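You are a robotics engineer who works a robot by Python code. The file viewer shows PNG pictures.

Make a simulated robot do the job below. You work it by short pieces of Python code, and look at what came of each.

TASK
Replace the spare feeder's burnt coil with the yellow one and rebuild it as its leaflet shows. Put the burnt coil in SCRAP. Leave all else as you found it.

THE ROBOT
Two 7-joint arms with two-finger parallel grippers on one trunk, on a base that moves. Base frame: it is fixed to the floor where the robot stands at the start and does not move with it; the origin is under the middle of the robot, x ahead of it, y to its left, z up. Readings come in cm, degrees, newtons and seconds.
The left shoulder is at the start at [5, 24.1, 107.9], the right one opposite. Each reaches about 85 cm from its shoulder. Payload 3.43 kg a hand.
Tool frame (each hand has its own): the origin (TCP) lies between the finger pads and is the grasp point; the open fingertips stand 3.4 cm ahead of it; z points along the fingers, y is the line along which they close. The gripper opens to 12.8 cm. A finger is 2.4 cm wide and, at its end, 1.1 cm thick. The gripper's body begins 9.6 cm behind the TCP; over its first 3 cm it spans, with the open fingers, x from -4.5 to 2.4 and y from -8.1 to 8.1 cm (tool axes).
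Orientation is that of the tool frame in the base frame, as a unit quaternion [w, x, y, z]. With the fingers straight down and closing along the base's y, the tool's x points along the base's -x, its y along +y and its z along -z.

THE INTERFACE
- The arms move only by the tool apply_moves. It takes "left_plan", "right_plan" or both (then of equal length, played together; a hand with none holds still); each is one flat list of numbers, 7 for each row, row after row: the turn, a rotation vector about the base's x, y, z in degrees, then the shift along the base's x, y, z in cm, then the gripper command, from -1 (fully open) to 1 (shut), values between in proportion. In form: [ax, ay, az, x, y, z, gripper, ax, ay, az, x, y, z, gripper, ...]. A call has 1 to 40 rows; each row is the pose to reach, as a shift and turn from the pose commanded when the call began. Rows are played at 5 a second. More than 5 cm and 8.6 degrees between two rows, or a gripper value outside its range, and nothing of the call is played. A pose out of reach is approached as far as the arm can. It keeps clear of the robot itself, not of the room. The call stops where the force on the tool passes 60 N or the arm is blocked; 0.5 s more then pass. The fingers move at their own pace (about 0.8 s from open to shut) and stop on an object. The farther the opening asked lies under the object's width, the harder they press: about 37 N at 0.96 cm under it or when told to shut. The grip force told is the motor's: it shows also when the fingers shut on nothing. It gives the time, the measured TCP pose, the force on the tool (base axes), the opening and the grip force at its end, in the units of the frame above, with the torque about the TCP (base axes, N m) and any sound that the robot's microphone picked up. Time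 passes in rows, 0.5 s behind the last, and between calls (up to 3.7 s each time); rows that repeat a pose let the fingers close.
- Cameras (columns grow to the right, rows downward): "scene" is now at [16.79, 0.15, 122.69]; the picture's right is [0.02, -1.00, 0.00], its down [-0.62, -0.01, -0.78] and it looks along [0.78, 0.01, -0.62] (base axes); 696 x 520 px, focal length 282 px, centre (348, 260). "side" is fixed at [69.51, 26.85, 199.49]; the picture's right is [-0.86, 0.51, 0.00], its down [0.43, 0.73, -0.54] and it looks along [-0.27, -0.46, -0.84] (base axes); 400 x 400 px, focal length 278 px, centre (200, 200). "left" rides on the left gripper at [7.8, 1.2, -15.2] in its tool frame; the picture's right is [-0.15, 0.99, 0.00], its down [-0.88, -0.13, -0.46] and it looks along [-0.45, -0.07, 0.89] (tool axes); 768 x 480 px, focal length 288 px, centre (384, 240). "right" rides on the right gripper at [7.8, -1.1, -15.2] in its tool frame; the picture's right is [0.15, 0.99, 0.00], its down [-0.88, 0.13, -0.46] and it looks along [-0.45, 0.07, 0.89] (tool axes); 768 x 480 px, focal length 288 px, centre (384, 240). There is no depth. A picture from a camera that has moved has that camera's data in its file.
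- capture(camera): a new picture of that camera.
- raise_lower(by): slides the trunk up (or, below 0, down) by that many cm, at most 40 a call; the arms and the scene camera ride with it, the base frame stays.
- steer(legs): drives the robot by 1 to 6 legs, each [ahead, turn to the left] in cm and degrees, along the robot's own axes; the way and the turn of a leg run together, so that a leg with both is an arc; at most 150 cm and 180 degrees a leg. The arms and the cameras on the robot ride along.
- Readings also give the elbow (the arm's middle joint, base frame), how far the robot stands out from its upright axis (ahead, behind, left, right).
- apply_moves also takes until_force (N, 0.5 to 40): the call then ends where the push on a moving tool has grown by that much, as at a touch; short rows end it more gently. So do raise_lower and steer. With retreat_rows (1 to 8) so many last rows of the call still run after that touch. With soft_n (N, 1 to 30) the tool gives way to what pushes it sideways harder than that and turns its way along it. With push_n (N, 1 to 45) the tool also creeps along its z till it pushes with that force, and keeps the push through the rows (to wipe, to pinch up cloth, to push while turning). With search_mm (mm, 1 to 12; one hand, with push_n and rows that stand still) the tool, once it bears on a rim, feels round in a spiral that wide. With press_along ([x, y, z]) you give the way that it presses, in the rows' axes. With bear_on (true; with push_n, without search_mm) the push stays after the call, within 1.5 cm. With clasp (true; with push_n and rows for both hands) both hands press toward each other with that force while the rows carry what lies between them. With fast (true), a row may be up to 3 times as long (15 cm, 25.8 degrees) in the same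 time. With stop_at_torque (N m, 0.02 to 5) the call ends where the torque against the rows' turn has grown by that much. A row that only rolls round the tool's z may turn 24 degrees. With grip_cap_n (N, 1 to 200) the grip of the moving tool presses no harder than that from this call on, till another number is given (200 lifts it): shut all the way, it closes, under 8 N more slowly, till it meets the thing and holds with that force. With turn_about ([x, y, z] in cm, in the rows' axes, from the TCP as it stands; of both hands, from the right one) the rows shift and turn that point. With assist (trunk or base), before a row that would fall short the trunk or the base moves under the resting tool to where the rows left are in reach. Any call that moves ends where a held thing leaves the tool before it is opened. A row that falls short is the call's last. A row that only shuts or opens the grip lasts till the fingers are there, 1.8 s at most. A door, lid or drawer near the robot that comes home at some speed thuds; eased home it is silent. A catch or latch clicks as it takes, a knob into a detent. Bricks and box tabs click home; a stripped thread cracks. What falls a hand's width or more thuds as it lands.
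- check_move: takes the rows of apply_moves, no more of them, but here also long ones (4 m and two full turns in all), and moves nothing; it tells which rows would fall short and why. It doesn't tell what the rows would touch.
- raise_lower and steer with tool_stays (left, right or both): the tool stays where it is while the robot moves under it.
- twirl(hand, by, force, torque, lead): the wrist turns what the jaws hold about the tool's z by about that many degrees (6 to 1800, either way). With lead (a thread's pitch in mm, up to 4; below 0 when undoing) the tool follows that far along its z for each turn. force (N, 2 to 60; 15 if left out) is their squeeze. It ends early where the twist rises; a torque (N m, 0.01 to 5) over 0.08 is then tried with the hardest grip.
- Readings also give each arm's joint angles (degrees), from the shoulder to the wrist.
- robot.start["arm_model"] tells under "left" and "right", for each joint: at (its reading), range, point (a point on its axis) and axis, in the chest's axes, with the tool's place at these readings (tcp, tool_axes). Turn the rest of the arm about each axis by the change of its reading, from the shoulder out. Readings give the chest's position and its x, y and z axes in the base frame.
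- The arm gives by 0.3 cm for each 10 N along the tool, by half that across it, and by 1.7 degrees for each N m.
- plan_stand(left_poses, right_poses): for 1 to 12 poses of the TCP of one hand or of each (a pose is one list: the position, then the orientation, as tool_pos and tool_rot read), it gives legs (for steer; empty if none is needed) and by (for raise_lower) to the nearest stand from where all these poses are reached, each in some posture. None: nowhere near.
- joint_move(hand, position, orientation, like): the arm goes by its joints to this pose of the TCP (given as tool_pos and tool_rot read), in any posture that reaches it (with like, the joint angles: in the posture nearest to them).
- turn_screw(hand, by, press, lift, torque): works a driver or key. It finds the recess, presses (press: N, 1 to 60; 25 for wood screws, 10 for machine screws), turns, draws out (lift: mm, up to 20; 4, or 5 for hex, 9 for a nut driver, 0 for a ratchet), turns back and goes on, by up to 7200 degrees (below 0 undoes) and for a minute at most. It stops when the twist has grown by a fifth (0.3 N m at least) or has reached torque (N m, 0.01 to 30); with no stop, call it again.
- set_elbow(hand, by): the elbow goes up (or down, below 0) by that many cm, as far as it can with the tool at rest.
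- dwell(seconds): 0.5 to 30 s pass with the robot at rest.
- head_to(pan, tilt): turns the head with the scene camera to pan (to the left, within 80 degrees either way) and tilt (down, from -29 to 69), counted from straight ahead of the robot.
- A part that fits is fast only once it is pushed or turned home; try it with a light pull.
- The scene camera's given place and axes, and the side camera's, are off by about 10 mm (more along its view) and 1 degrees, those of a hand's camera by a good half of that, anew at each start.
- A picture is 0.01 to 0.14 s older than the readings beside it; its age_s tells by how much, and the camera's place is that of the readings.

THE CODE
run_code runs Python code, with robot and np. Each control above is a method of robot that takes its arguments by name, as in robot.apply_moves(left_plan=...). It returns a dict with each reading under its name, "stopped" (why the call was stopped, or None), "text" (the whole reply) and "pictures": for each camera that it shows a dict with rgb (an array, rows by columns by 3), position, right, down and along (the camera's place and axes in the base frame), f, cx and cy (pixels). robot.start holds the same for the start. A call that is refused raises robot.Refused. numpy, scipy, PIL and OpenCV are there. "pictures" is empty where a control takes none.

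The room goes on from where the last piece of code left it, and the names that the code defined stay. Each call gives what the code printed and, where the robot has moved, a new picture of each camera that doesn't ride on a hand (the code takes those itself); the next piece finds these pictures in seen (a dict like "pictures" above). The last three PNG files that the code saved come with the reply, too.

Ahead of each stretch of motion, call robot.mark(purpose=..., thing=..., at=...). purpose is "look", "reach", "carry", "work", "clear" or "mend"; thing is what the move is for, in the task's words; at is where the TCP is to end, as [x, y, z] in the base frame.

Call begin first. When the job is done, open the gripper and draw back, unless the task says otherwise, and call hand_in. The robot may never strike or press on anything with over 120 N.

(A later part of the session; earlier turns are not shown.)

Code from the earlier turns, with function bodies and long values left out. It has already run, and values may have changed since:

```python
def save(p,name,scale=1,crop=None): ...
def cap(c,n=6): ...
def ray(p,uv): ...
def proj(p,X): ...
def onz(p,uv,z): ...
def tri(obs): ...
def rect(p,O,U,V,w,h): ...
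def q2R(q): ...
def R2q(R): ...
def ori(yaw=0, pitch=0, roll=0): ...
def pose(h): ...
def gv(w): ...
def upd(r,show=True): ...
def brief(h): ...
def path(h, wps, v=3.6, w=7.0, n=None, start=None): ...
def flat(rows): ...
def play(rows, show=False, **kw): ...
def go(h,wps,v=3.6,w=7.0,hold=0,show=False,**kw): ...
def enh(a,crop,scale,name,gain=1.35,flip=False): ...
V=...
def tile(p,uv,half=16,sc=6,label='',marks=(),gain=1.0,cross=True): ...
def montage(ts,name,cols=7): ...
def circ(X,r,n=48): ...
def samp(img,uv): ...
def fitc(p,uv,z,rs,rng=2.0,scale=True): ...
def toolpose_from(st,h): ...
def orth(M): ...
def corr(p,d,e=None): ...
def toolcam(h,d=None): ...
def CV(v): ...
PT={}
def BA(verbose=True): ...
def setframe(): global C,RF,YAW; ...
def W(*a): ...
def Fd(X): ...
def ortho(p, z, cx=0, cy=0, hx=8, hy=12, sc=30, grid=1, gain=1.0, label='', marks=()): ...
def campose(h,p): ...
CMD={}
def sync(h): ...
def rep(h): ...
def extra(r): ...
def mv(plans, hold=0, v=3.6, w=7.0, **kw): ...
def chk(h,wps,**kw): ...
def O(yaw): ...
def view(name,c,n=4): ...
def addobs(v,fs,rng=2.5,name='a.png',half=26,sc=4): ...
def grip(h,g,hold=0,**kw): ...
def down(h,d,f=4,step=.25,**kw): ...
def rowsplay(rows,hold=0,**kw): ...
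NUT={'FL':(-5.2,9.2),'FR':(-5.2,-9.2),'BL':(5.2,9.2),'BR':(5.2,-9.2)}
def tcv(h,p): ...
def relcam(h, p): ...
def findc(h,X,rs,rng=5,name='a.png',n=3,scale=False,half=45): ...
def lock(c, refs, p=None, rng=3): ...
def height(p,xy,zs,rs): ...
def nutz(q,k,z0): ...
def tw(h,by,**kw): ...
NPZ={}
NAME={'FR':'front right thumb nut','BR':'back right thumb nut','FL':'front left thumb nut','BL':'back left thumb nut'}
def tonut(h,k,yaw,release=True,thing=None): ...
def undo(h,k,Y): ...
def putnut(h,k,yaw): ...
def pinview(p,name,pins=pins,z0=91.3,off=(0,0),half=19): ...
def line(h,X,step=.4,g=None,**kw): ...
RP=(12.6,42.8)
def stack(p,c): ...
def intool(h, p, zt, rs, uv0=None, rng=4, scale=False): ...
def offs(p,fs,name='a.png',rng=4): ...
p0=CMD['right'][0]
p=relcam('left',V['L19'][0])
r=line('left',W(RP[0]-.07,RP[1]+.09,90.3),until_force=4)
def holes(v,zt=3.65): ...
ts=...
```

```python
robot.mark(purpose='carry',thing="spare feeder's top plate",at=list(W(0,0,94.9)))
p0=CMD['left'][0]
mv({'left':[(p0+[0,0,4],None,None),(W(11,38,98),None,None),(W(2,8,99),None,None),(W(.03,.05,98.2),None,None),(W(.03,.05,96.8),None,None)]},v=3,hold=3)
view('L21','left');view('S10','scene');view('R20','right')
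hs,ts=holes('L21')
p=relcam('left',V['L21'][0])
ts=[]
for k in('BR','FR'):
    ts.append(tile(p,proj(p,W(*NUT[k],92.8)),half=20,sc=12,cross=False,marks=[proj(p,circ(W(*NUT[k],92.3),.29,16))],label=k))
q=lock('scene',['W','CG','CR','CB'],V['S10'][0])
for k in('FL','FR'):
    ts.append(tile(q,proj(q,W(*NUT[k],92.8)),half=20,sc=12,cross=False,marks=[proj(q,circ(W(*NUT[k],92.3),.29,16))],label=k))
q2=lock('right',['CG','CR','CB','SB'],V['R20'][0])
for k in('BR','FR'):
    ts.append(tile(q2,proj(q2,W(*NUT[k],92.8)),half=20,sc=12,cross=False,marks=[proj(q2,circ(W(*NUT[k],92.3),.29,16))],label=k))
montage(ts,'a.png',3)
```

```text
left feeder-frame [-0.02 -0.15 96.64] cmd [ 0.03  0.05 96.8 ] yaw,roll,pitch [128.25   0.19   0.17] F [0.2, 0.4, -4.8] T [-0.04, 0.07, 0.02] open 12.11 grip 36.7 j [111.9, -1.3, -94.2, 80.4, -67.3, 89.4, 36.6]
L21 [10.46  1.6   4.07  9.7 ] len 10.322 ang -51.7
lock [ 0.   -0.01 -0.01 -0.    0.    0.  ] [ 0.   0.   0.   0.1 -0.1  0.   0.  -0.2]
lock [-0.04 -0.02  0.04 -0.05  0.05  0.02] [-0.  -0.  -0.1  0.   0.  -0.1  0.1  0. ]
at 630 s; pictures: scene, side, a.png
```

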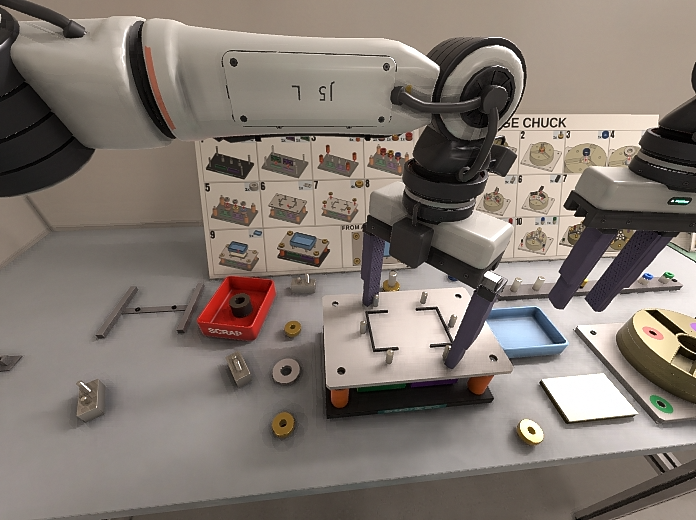

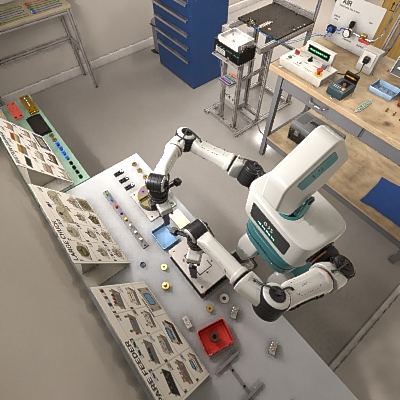

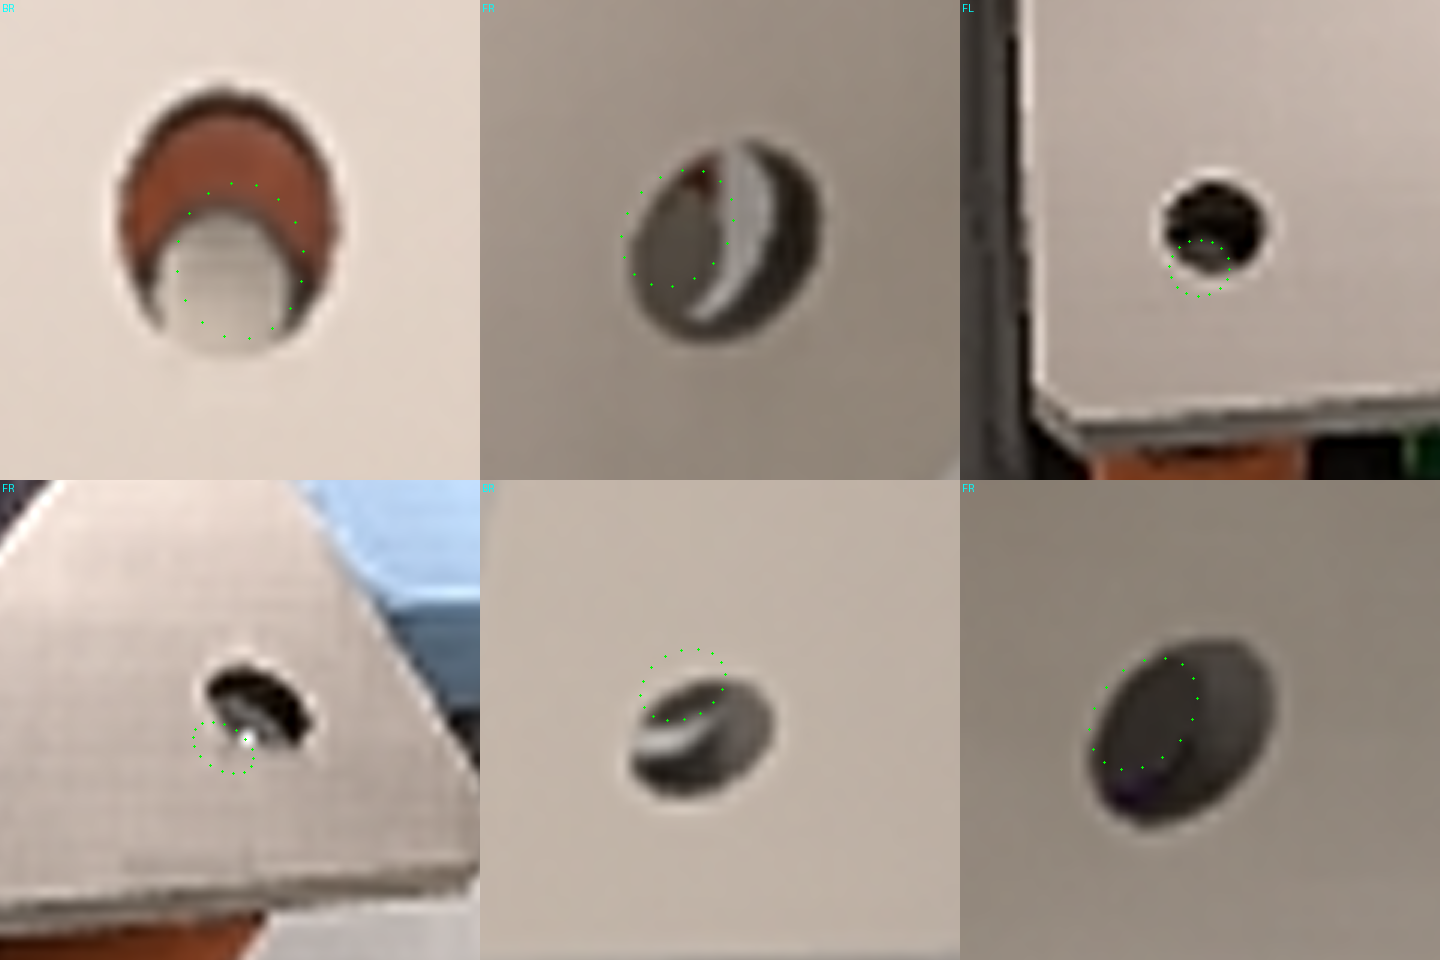

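```python
def platepose(qs,z0):
    H={}
    ts=[]
    for k in NUT:
        ob=[]
        for q in qs:
            uv=proj(q,W(*NUT[k],z0))
            if not(8<uv[0]<q['rgb'].shape[1]-8 and 8<uv[1]<q['rgb'].shape[0]-8): continue
            x=fitc(q,uv,z0,[.48],rng=3,scale=False); ob.append((q,x[:2])); X=onz(q,x[:2],z0)
            ts.append(tile(q,x[:2],half=14,sc=7,marks=[proj(q,circ(X,.48,14))],label=k)); print(k,'on z',Fd(X)[:2]-Fd(PT['s'+k])[:2])
        if len(ob)>1: X,e=tri(ob); print(k,'tri',Fd(X)-[*Fd(PT['s'+k])[:2],0],e)
    montage(ts,'a.png',4)
platepose([q,q2],93.1)
tq=tcv('left',V['L21'][0]); x=fitc(tq,(379.3,32),4.4,[.29],rng=2,scale=False); Xs=onz(tq,x[:2],4.38); print('stud BR in tool',Xs,'hole',hs[0], 'delta feeder',RF.inv().apply(CMD['left'][1].apply(Xs-hs[0])))
```

```text
FL on z [-0.07 -0.13]
FR on z [-0.06 -0.07]
FR on z [ 0.04 -0.3 ]
FR tri [ 0.05 -0.19 92.92] [array([-0., -0.]), array([-0. , -0.1])]
BL on z [-0.1  -0.12]
BR on z [-0.1  -0.04]
BR on z [-0.01 -0.26]
BR tri [ 0.08 -0.16 92.93] [array([-0. , -0.1]), array([-0. , -0.1])]
stud BR in tool [10.36  1.56  4.38] hole [10.46  1.6   3.65] delta feeder [-0.03  0.11 -0.73]
at 630 s; pictures: a.png
```

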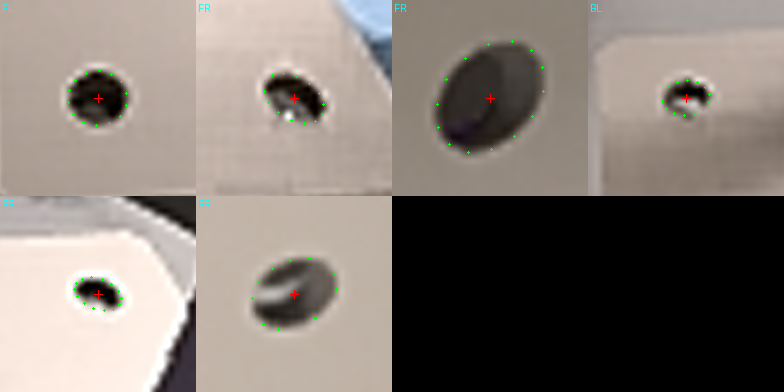

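```python
d=RF.apply([-.05,.15,0])
rowsplay({'left':[[0,0,0,*d,1]]},hold=1)
def studoff():
    view('t','left'); tq=tcv('left',V['t'][0]); h=onz(tq,fitc(tq,(379.5,25),3.65,[.47],rng=2,scale=False)[:2],3.65)
    x=fitc(tq,(379.7,30),4.38,[.29],rng=3,scale=False); Xs=onz(tq,x[:2],4.3)
    print('stud - hole',RF.inv().apply(CMD['left'][1].apply(Xs-h))[:2]); tile(tq,(380,27),half=20,sc=12,cross=False,marks=[proj(tq,circ(Xs,.29,16))]).save('b.png')
studoff()
q=lock('scene',['W','CG','CR','CB']);q2=lock('right',['CG','CR','CB','SB']);platepose([q,q2],92.95)
```

```text
left feeder-frame [ 0.1   0.09 96.58] cmd [-0.02  0.2  96.8 ] yaw,roll,pitch [128.25   0.19   0.17] F [0.0, -0.8, -4.5] T [0.02, -0.03, 0.02] open 12.11 grip 37.1 j [112.0, -0.9, -94.2, 80.9, -67.3, 89.4, 36.6]
stud - hole [-0.12 -0.02]
lock [ 0.   -0.01 -0.01 -0.01  0.01  0.  ] [ 0.  -0.   0.1  0.1 -0.2  0.   0.  -0.1]
lock [-0.04 -0.03  0.04 -0.05  0.05  0.02] [-0.  -0.  -0.   0.   0.  -0.1  0.1  0. ]
FL on z [0.07 0.03]
FR on z [ 0.09 -0.  ]
FR on z [ 0.12 -0.01]
FR tri [ 0.11 -0.01 92.94] [array([-0.1, -0.1]), array([-0. , -0.1])]
BL on z [0.09 0.03]
BR on z [0.11 0.04]
BR on z [0.12 0.03]
BR tri [ 0.13  0.04 92.94] [array([-0., -0.]), array([-0., -0.])]
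at 630 s; pictures: scene, side, b.png, a.png
```

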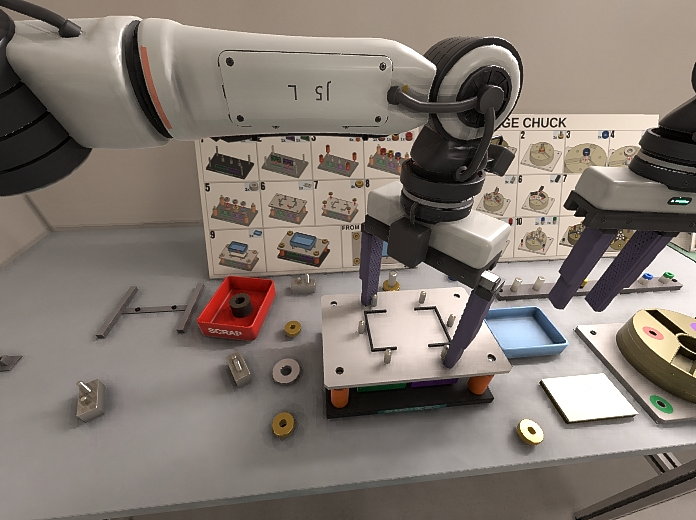

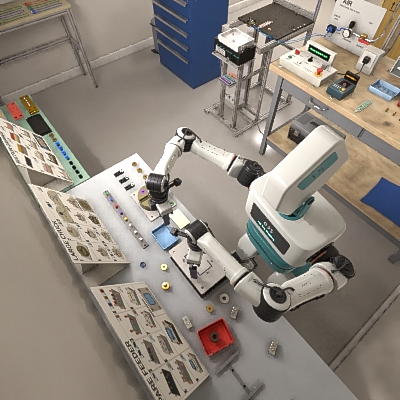

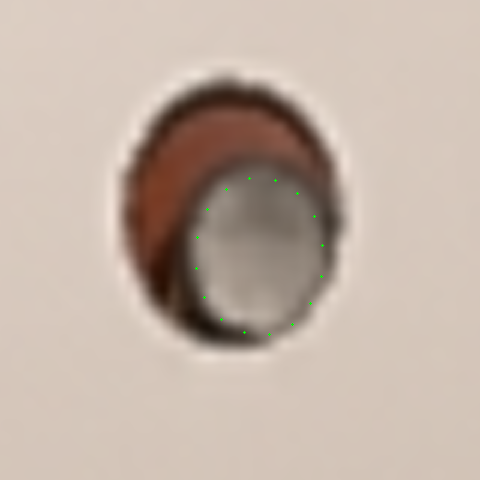

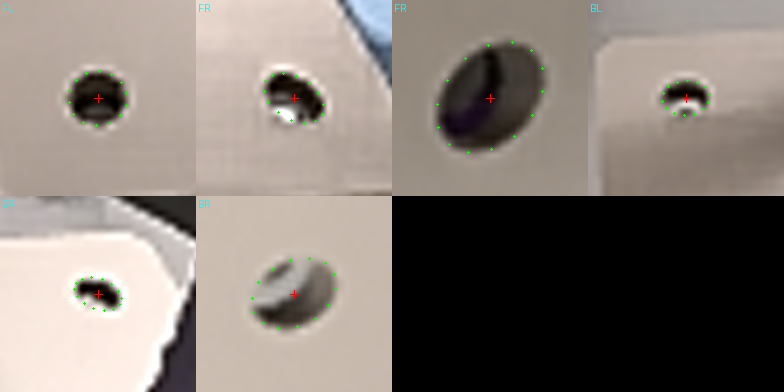

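```python
d=RF.apply([-.07,-.02,0])
rows=[[0,0,0,d[0],d[1],-.05-.18*i,1] for i in range(13)]
r=rowsplay({'left':rows},until_force=9)
view('L22','left'); save(V['L22'][0],'l.png',1.5)
view('S11','scene'); save(V['S11'][0],'s.png',6,(300,270,530,430))
```

```text
left feeder-frame [-0.04  0.05 94.84] cmd [-0.04  0.1  94.94] yaw,roll,pitch [128.25   0.09   0.21] F [0.2, -0.5, -5.2] T [-0.03, 0.0, 0.02] open 12.11 grip 36.9 j [110.5, -0.7, -95.3, 82.3, -68.6, 87.7, 37.4]
  > stopped in row 13 (left hand): the force on the tool changed by as much as was asked; the commanded pose now lies on the row's line, as far along as the tool got
at 633 s; pictures: scene, side, l.png, s.png
```

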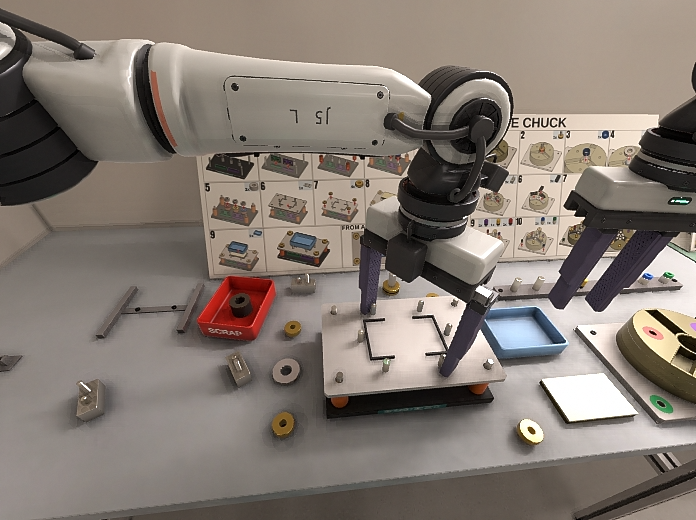

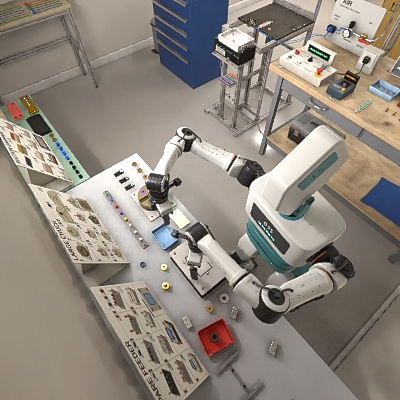

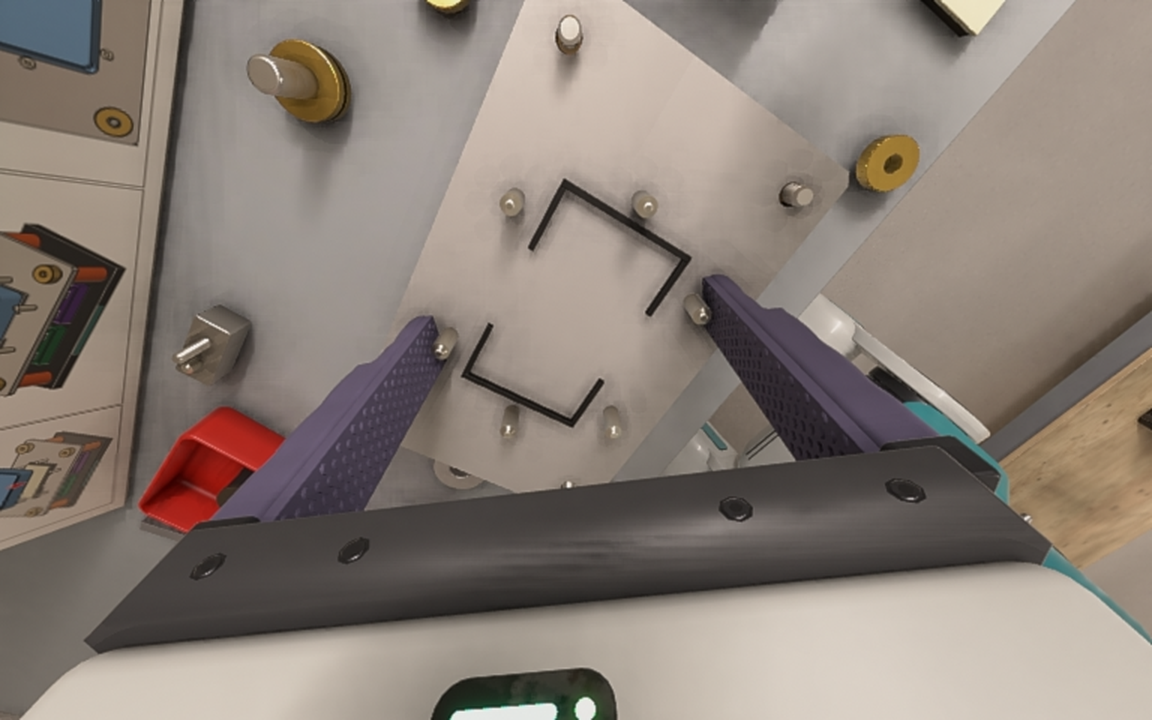

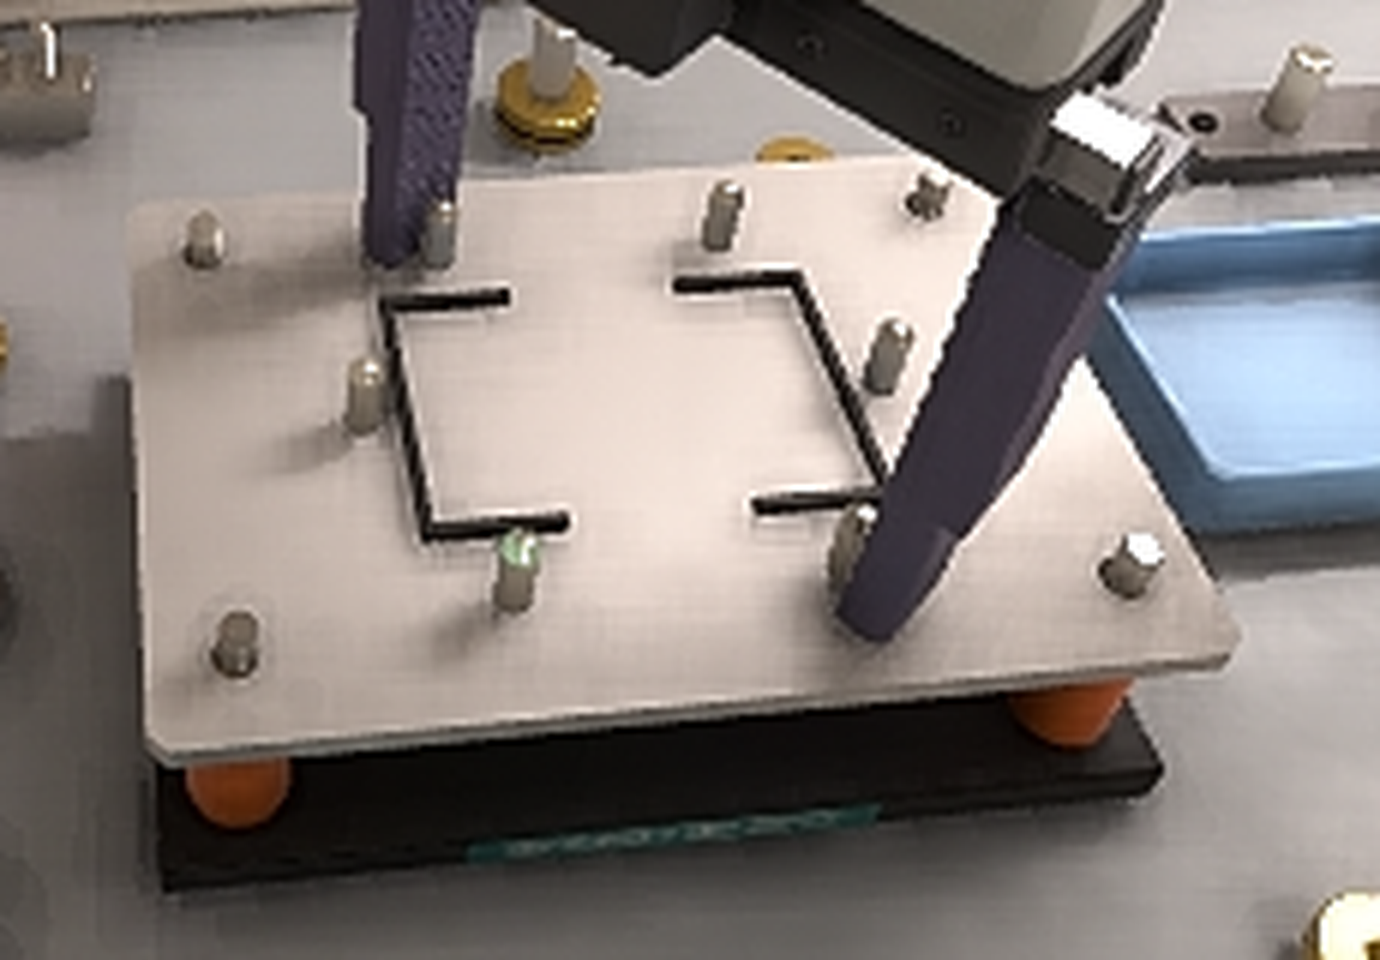

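```python
ZT=86.15; ZTG=88.55
def fetch(h,k,yaw,wps=()):
    X=NPZ[k][0]; robot.mark(purpose='reach',thing=NAME[k],at=[X[0],X[1],ZTG])
    mv({h:list(wps)+[([X[0],X[1],96.5],O(yaw),gv(3.8)),([X[0],X[1],91.2],None,None)]},hold=2)
    return findc(h,np.array([X[0],X[1],ZT]),[1.305,.44])
robot.mark(purpose='clear',thing="spare feeder's top plate",at=list(W(0,0,98)))
grip('left',-1,hold=1)
p0=CMD['left'][0]
Y,p=fetch('left','BL',160,[(p0+[0,0,3],None,None),(W(2,5,98.8),O(138),gv(9)),(W(6,14,98.3),O(155),gv(3.8))])
view('S12','scene'); save(V['S12'][0],'s.png',6,(300,270,530,430))
```

```text
left feeder-frame [-0.09  0.2  94.77] cmd [-0.04  0.1  94.94] yaw,roll,pitch [128.25   0.09   0.21] F [-0.1, 0.2, 0.4] T [0.01, -0.02, -0.01] open 12.78 grip 0.0 j [110.5, -0.7, -95.3, 82.5, -68.6, 87.7, 37.6]
left feeder-frame [ 7.09 16.03 91.11] cmd [ 7.05 15.87 91.2 ] yaw,roll,pitch [159.89   0.22  -0.14] F [0.6, -0.2, 0.1] T [0.02, -0.02, 0.0] open 3.8 grip 0.0 j [109.5, 26.4, -103.2, 97.6, -73.2, 83.5, 55.6]
found [ 7.07 15.73 86.15] off [ 0.02 -0.13  0.  ] scale 1.0
at 637 s; pictures: scene, side, a.png, s.png
```

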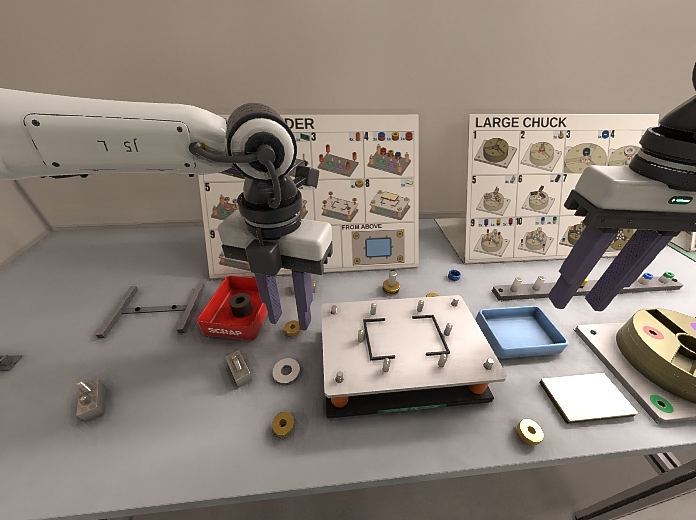

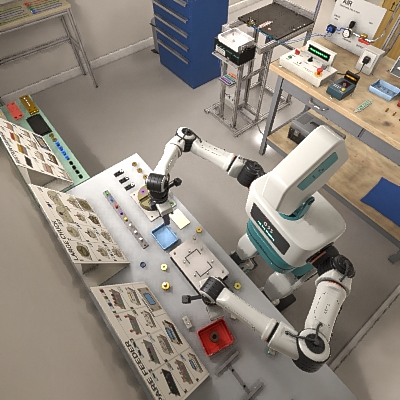

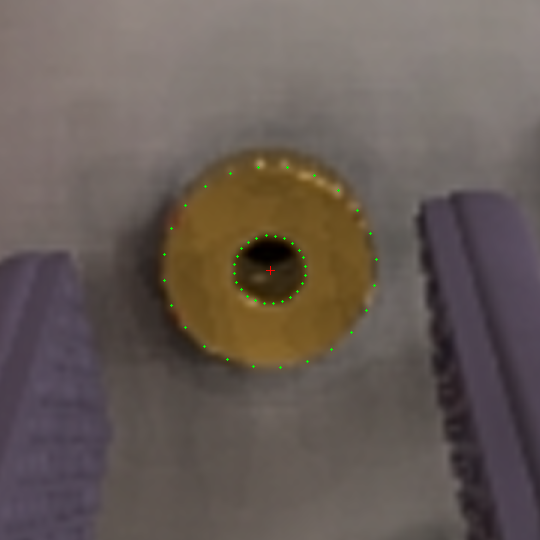

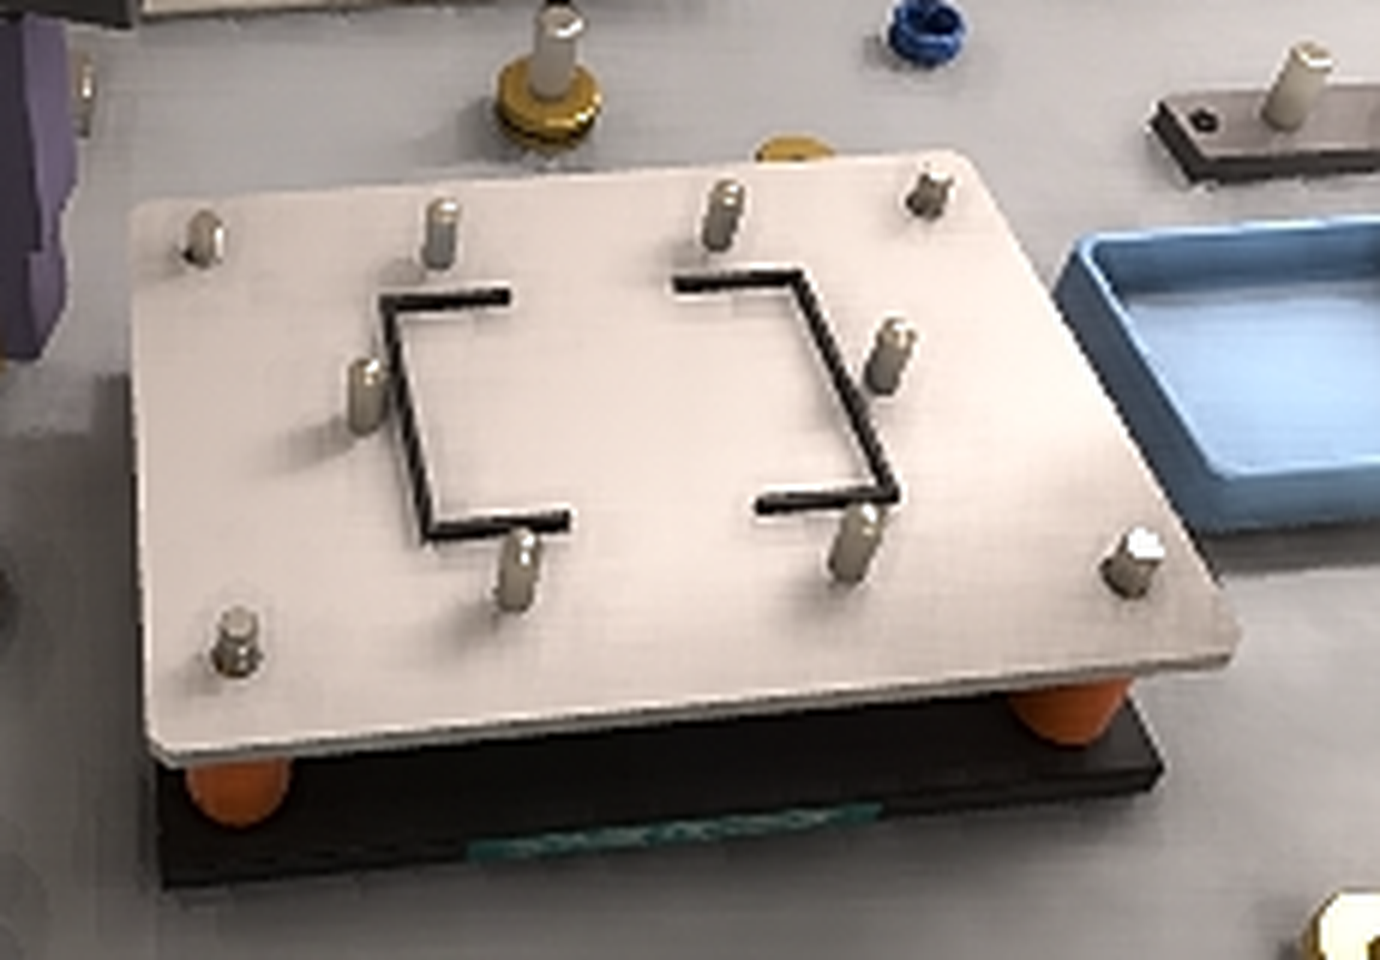

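```python
def picknut(h,k,Y,yaw):
    mv({h:[([Y[0],Y[1],ZTG+.05],None,gv(3.5))]},v=1.5,hold=1)
    grip(h,1,hold=1,grip_cap_n=15)
    view('t',h); X,x,t=intool(h,V['t'][0],2.45,[1.305,.44]); print('nut in tool',X)
    S_=PT['s'+k]; Rt=O(yaw); T=np.array([S_[0],S_[1],96.5])-Rt.apply([X[0],X[1]*.5,0])
    robot.mark(purpose='carry',thing=NAME[k],at=[T[0],T[1],95.6])
    p0=CMD[h][0]
    mv({h:[(p0+[0,0,4],None,None),(np.r_[p0[:2]+.2*(T-p0)[:2],97.2],None,None),(T+[0,0,1.2],Rt,None),(T,None,None)]},v=3,hold=2)
    return X
def where(h,refs):
    p=cap(h,3); V['t']=(p,h); a=campose(h,p)[0]; b=pose(h)[0]; out=[a,b]
    q=relcam(h,p); o=offs(q,refs,rng=3) if refs else None
    print('cam',Fd(a),'tcp',Fd(b),'cmd',Fd(CMD[h][0]))
    if refs: print('by features',[np.round(Fd(CMD[h][0])[:2]-x[:2],2).tolist() for x in o])
    return a,b,o
XN=picknut('left','BL',Y,140)
a,b,o=where('left',['W','sFL']); print('stud',Fd(PT['sBL'])); save(V['t'][0],'l.png',2)
```

```text
left feeder-frame [ 7.04 15.71 88.67] cmd [ 7.07 15.73 88.6 ] yaw,roll,pitch [159.89   0.2   -0.25] F [-0.1, -0.1, 0.7] T [0.0, 0.01, -0.03] open 3.51 grip 0.0 j [107.0, 26.0, -104.6, 98.0, -75.7, 81.0, 56.3]
left feeder-frame [ 7.03 15.73 88.66] cmd [ 7.07 15.73 88.6 ] yaw,roll,pitch [159.89   0.2   -0.25] F [0.1, 0.5, -0.4] T [0.01, -0.01, -0.02] open 2.46 grip 13.7 j [107.0, 26.0, -104.6, 98.0, -75.7, 81.0, 56.4]
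nut in tool [-0.08  0.01  2.45]
left feeder-frame [ 5.14  9.1  96.42] cmd [ 5.23  9.14 96.5 ] yaw,roll,pitch [139.78   0.19  -0.17] F [0.1, -0.6, 0.1] T [0.0, 0.0, 0.0] open 2.45 grip 14.3 j [112.2, 14.9, -97.1, 88.6, -68.4, 89.1, 39.8]
W [0.02 0.1 ]
sFL [0.03 0.04]
cam [ 5.2   9.23 96.61] tcp [ 5.14  9.1  96.42] cmd [ 5.23  9.14 96.5 ]
by features [[5.21, 9.04], [5.2, 9.1]]
stud [ 5.17  9.19 92.3 ]
at 642 s; pictures: scene, side, a.png, l.png
```

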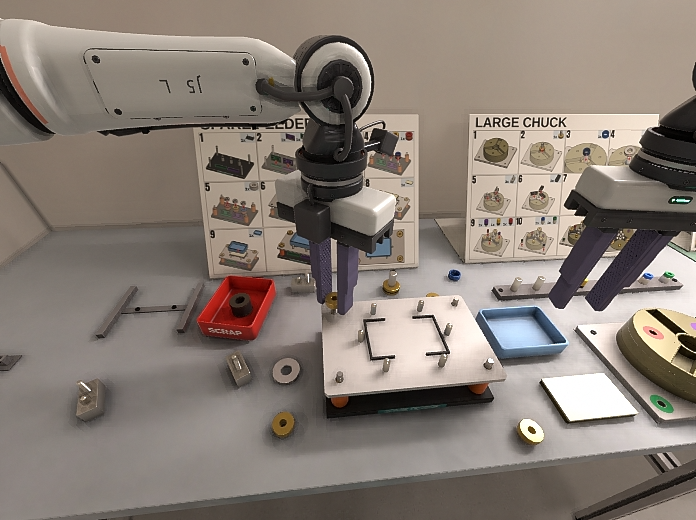

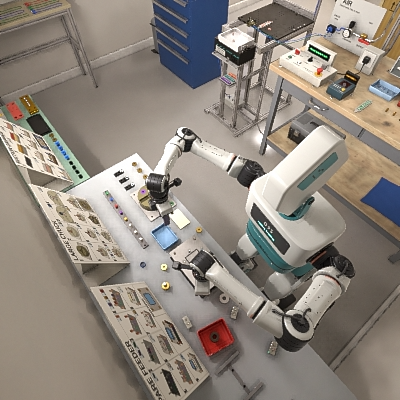

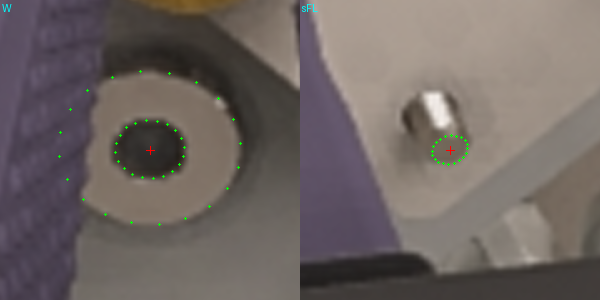

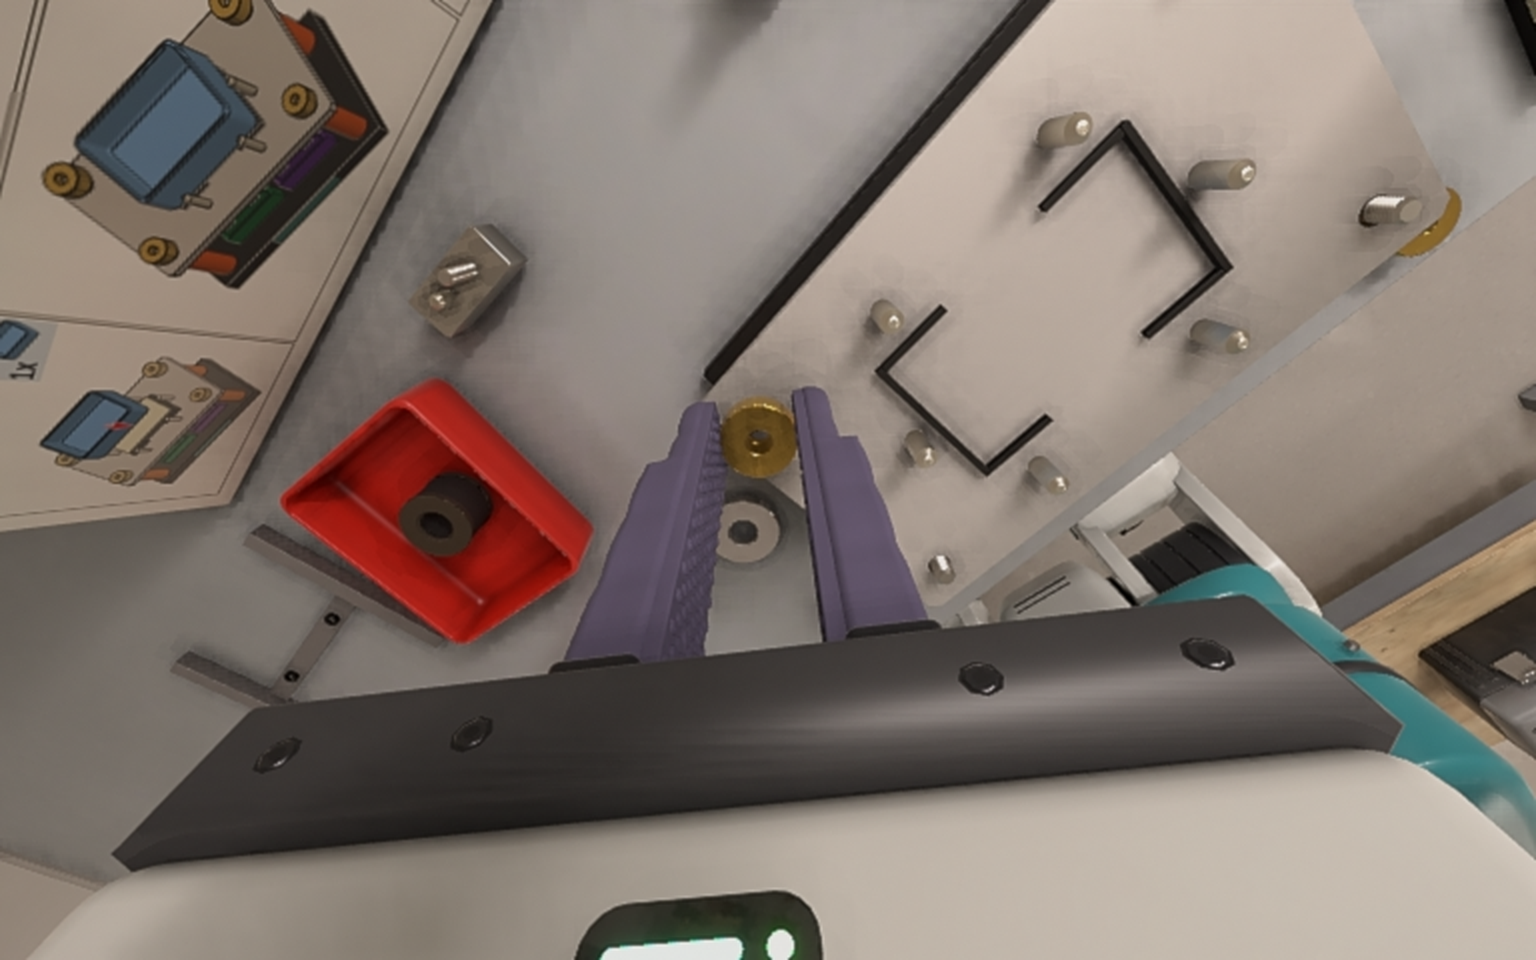

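```python
def seat(h,dxy=(0,0),f=4,depth=1.5):
    d=RF.apply([dxy[0],dxy[1],0]); n=int(depth/.15)
    r=rowsplay({h:[[0,0,0,d[0],d[1],-.15*(i+1),1] for i in range(n)]},until_force=f)
    view('t',h); X,x,t=intool(h,V['t'][0],2.45,[1.305,.44]); print('nut in tool',X); t.save('a.png'); return r
r=seat('left',(.04,.04))
```

```text
left feeder-frame [ 5.16  9.2  95.53] cmd [ 5.17  9.26 95.59] yaw,roll,pitch [139.89   0.36   0.01] F [-0.3, 0.3, -0.2] T [0.0, 0.0, -0.06] open 2.46 grip 14.1 j [111.3, 15.0, -97.7, 89.0, -69.1, 88.4, 39.9]
  > stopped in row 8 (left hand): the force on the tool changed by as much as was asked; the commanded pose now lies on the row's line, as far along as the tool got
nut in tool [-0.06  0.02  2.45]
at 644 s; pictures: scene, side, a.png
```

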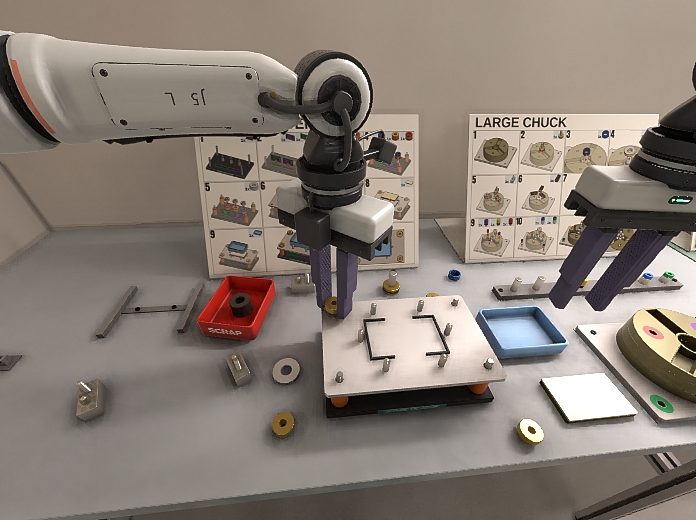

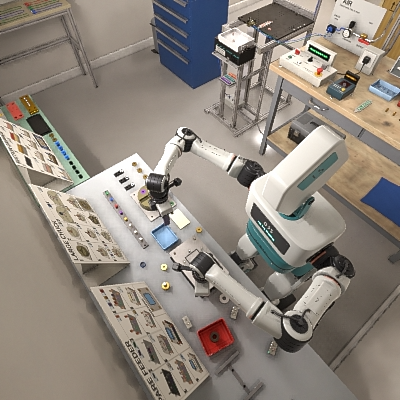

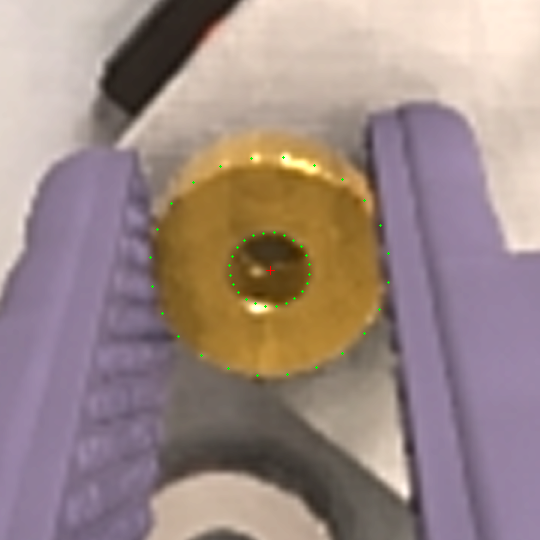

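```python
robot.mark(purpose='work',thing=NAME['BL'],at=list(W(*NUT['BL'],94.9)))
grip('left',1,grip_cap_n=200)
r=tw('left',1800,force=15,torque=0.4,lead=1.5)
def nutcheck(k,h,z0):
    q=lock('scene',['W','CG','CR','CB','H1']); z,x=nutz(q,k,z0)
    view('t',h); X,x2,t=intool(h,V['t'][0],pose(h)[0][2]-z,[1.305,.44]); print('in tool',X)
    montage([tile(q,proj(q,W(*NUT[k],z)),half=27,sc=10,marks=[proj(q,circ(W(*NUT[k],z),r,24)) for r in (1.305,.44)]),t],'a.png',2)
nutcheck('BL','left',92.9)
```

```text
left feeder-frame [ 5.18  9.21 95.53] cmd [ 5.17  9.26 95.59] yaw,roll,pitch [139.78   0.39   0.12] F [-3.2, 0.1, -0.2] T [-0.03, 0.04, 0.02] open 2.43 grip 35.9 j [111.2, 14.9, -97.7, 88.8, -69.0, 88.4, 39.7]
left feeder-frame [ 5.25  9.12 95.  ] cmd [ 5.21  9.17 95.06] yaw,roll,pitch [-50.41   0.03  -0.87] F [-0.3, -0.1, 0.0] T [-0.03, -0.01, 0.01] open 3.84 grip 0.1 j [93.6, 13.4, -76.0, 88.6, -86.3, 105.7, -146.6]
  > fingers rolled: 1090.0
  > strokes: 7
clock 703.6
lock [ 0.01 -0.01 -0.   -0.01 -0.01  0.01] [-0.   0.  -0.1 -0.  -0.1 -0.   0.2  0.1 -0.  -0. ]
BL top z 92.67 resid px 0.09
in tool [0.01 0.   2.33]
at 704 s; pictures: scene, side, a.png
```

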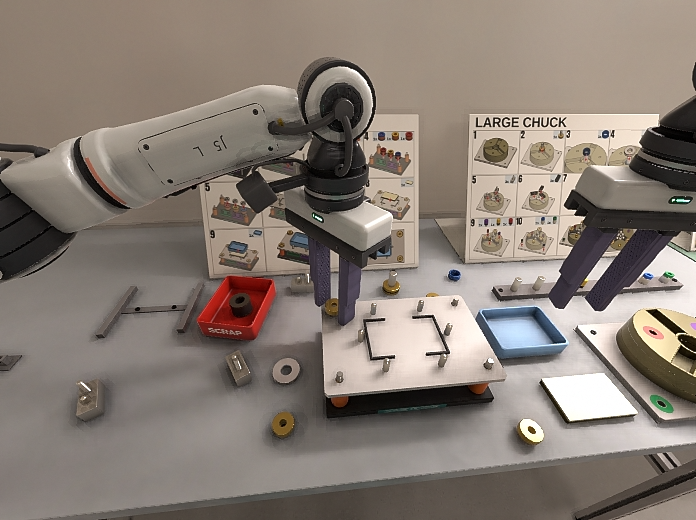

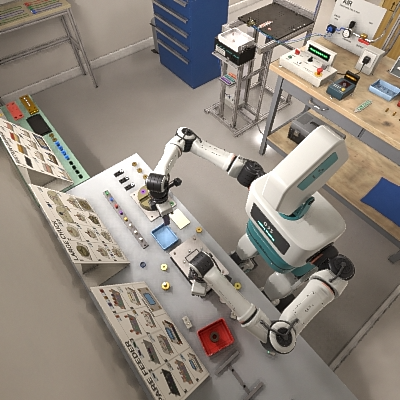

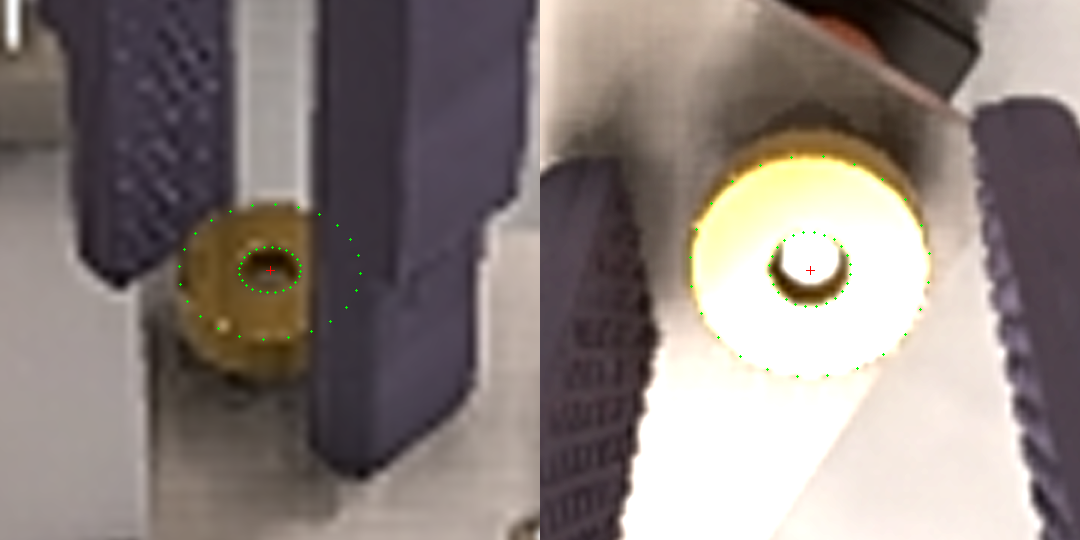

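```python
r=tw('left',1080,force=15,torque=0.4,lead=1.5)
nutcheck('BL','left',92.62)
```

```text
left feeder-frame [ 5.29  9.23 94.88] cmd [ 5.2   9.28 94.91] yaw,roll,pitch [ 8.96  0.15 -0.21] F [0.2, -0.3, -0.4] T [0.01, 0.02, 0.0] open 3.85 grip 0.1 j [93.8, 14.1, -76.5, 89.5, -86.2, 104.5, -87.2]
  > fingers rolled: 621.0
  > strokes: 7
  > stopped: the twist at the wrist rose to the torque asked for
clock 770.9
lock [ 0.01 -0.01 -0.   -0.01 -0.01  0.01] [ 0.   0.  -0.1 -0.  -0.1 -0.   0.2  0.1 -0.   0. ]
BL top z 92.58 resid px 0.11
in tool [ 0.06 -0.    2.3 ]
at 771 s; pictures: scene, side, a.png
```

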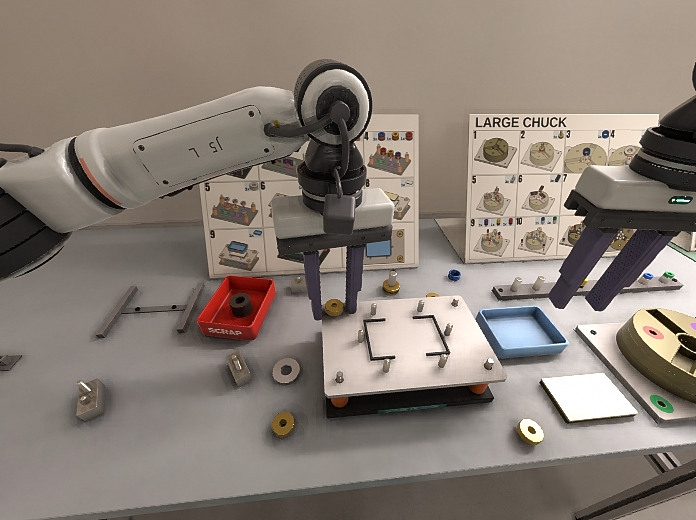

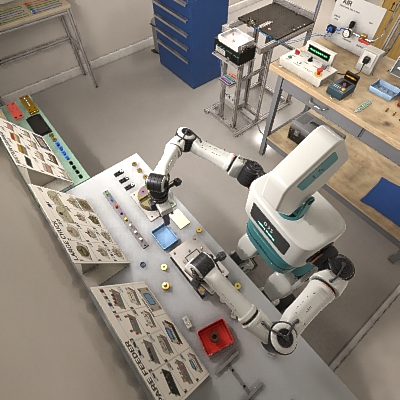

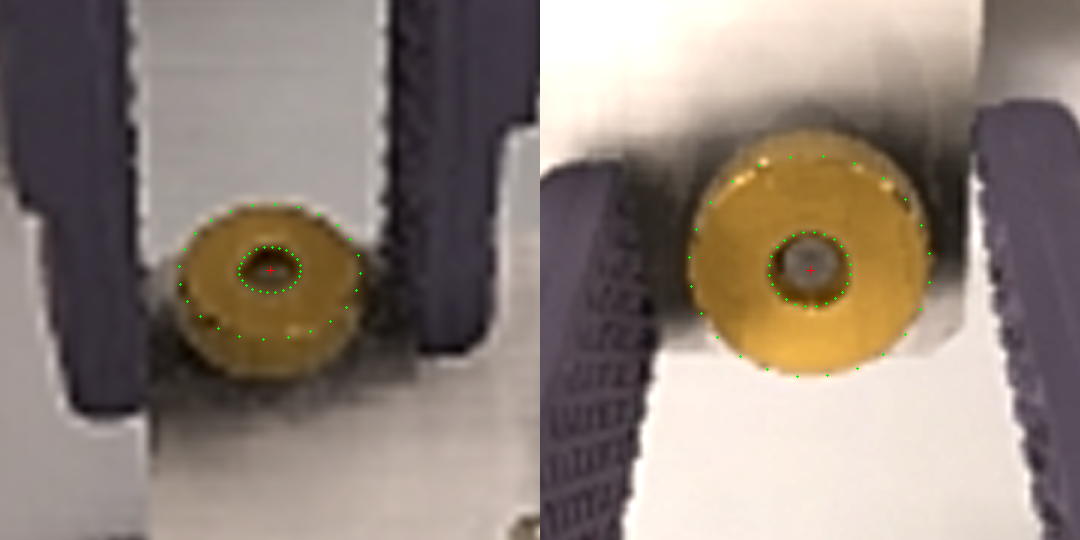

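```python
p0=CMD['left'][0]
robot.mark(purpose='clear',thing=NAME['BL'],at=list(p0+[0,0,3]))
Y,p=fetch('left','FL',100,[(p0+[0,0,2.6],None,None),(W(-2,13,98),O(70),None)])
```

```text
left feeder-frame [-7.58 16.31 91.15] cmd [-7.45 16.21 91.2 ] yaw,roll,pitch [99.97 -0.07 -0.09] F [0.3, 0.0, -0.1] T [-0.01, 0.0, -0.02] open 3.85 grip 0.0 j [104.3, 29.0, -90.0, 126.1, -75.8, 88.1, 24.6]
found [-7.29 16.24 86.15] off [0.16 0.03 0.  ] scale 1.0
at 775 s; pictures: scene, side, a.png
```

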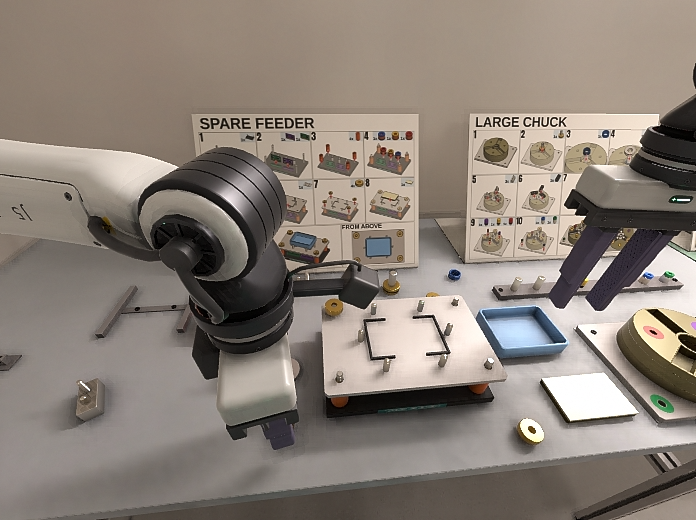

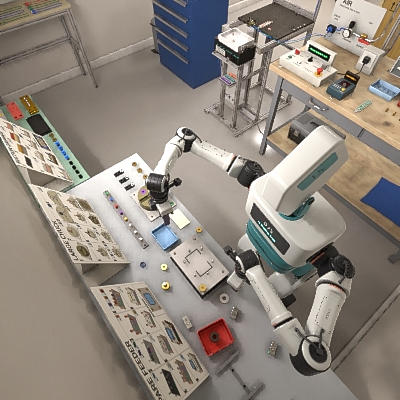

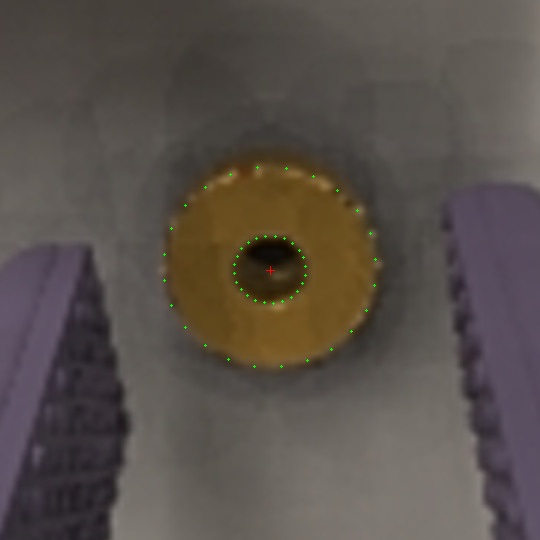

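```python
XN=picknut('left','FL',Y,110)
a,b,o=where('left',['W','BL']); print('stud',Fd(PT['sFL']),'nut offset',RF.inv().apply(CMD['left'][1].apply([XN[0],XN[1],0])))
```

```text
left feeder-frame [-7.34 16.17 88.56] cmd [-7.29 16.24 88.6 ] yaw,roll,pitch [99.97  0.09 -0.07] F [-0.4, 0.3, 0.6] T [-0.01, 0.01, -0.02] open 3.55 grip 0.0 j [101.4, 28.9, -92.8, 126.4, -80.3, 86.2, 24.7]
left feeder-frame [-7.33 16.17 88.58] cmd [-7.29 16.24 88.6 ] yaw,roll,pitch [99.97 -0.07 -0.09] F [-0.2, 0.9, -0.3] T [-0.03, -0.01, 0.0] open 2.52 grip 14.2 j [101.4, 28.9, -92.8, 126.5, -80.3, 86.3, 24.7]
nut in tool [-0.08  0.    2.45]
left feeder-frame [-5.09  8.99 96.57] cmd [-5.17  9.13 96.5 ] yaw,roll,pitch [109.89   0.02   0.26] F [0.2, -0.5, -0.5] T [-0.01, 0.0, -0.01] open 2.52 grip 13.1 j [109.3, 15.5, -87.5, 107.8, -69.9, 91.6, 30.5]
W [-0.03  0.06]
BL [-0.09  0.07]
cam [-5.21  9.13 96.57] tcp [-5.09  8.99 96.57] cmd [-5.17  9.13 96.5 ]
by features [[-5.14, 9.07], [-5.08, 9.06]]
stud [-5.19  9.2  92.31] nut offset [-0.03  0.07  0.  ]
at 780 s; pictures: scene, side, a.png
```

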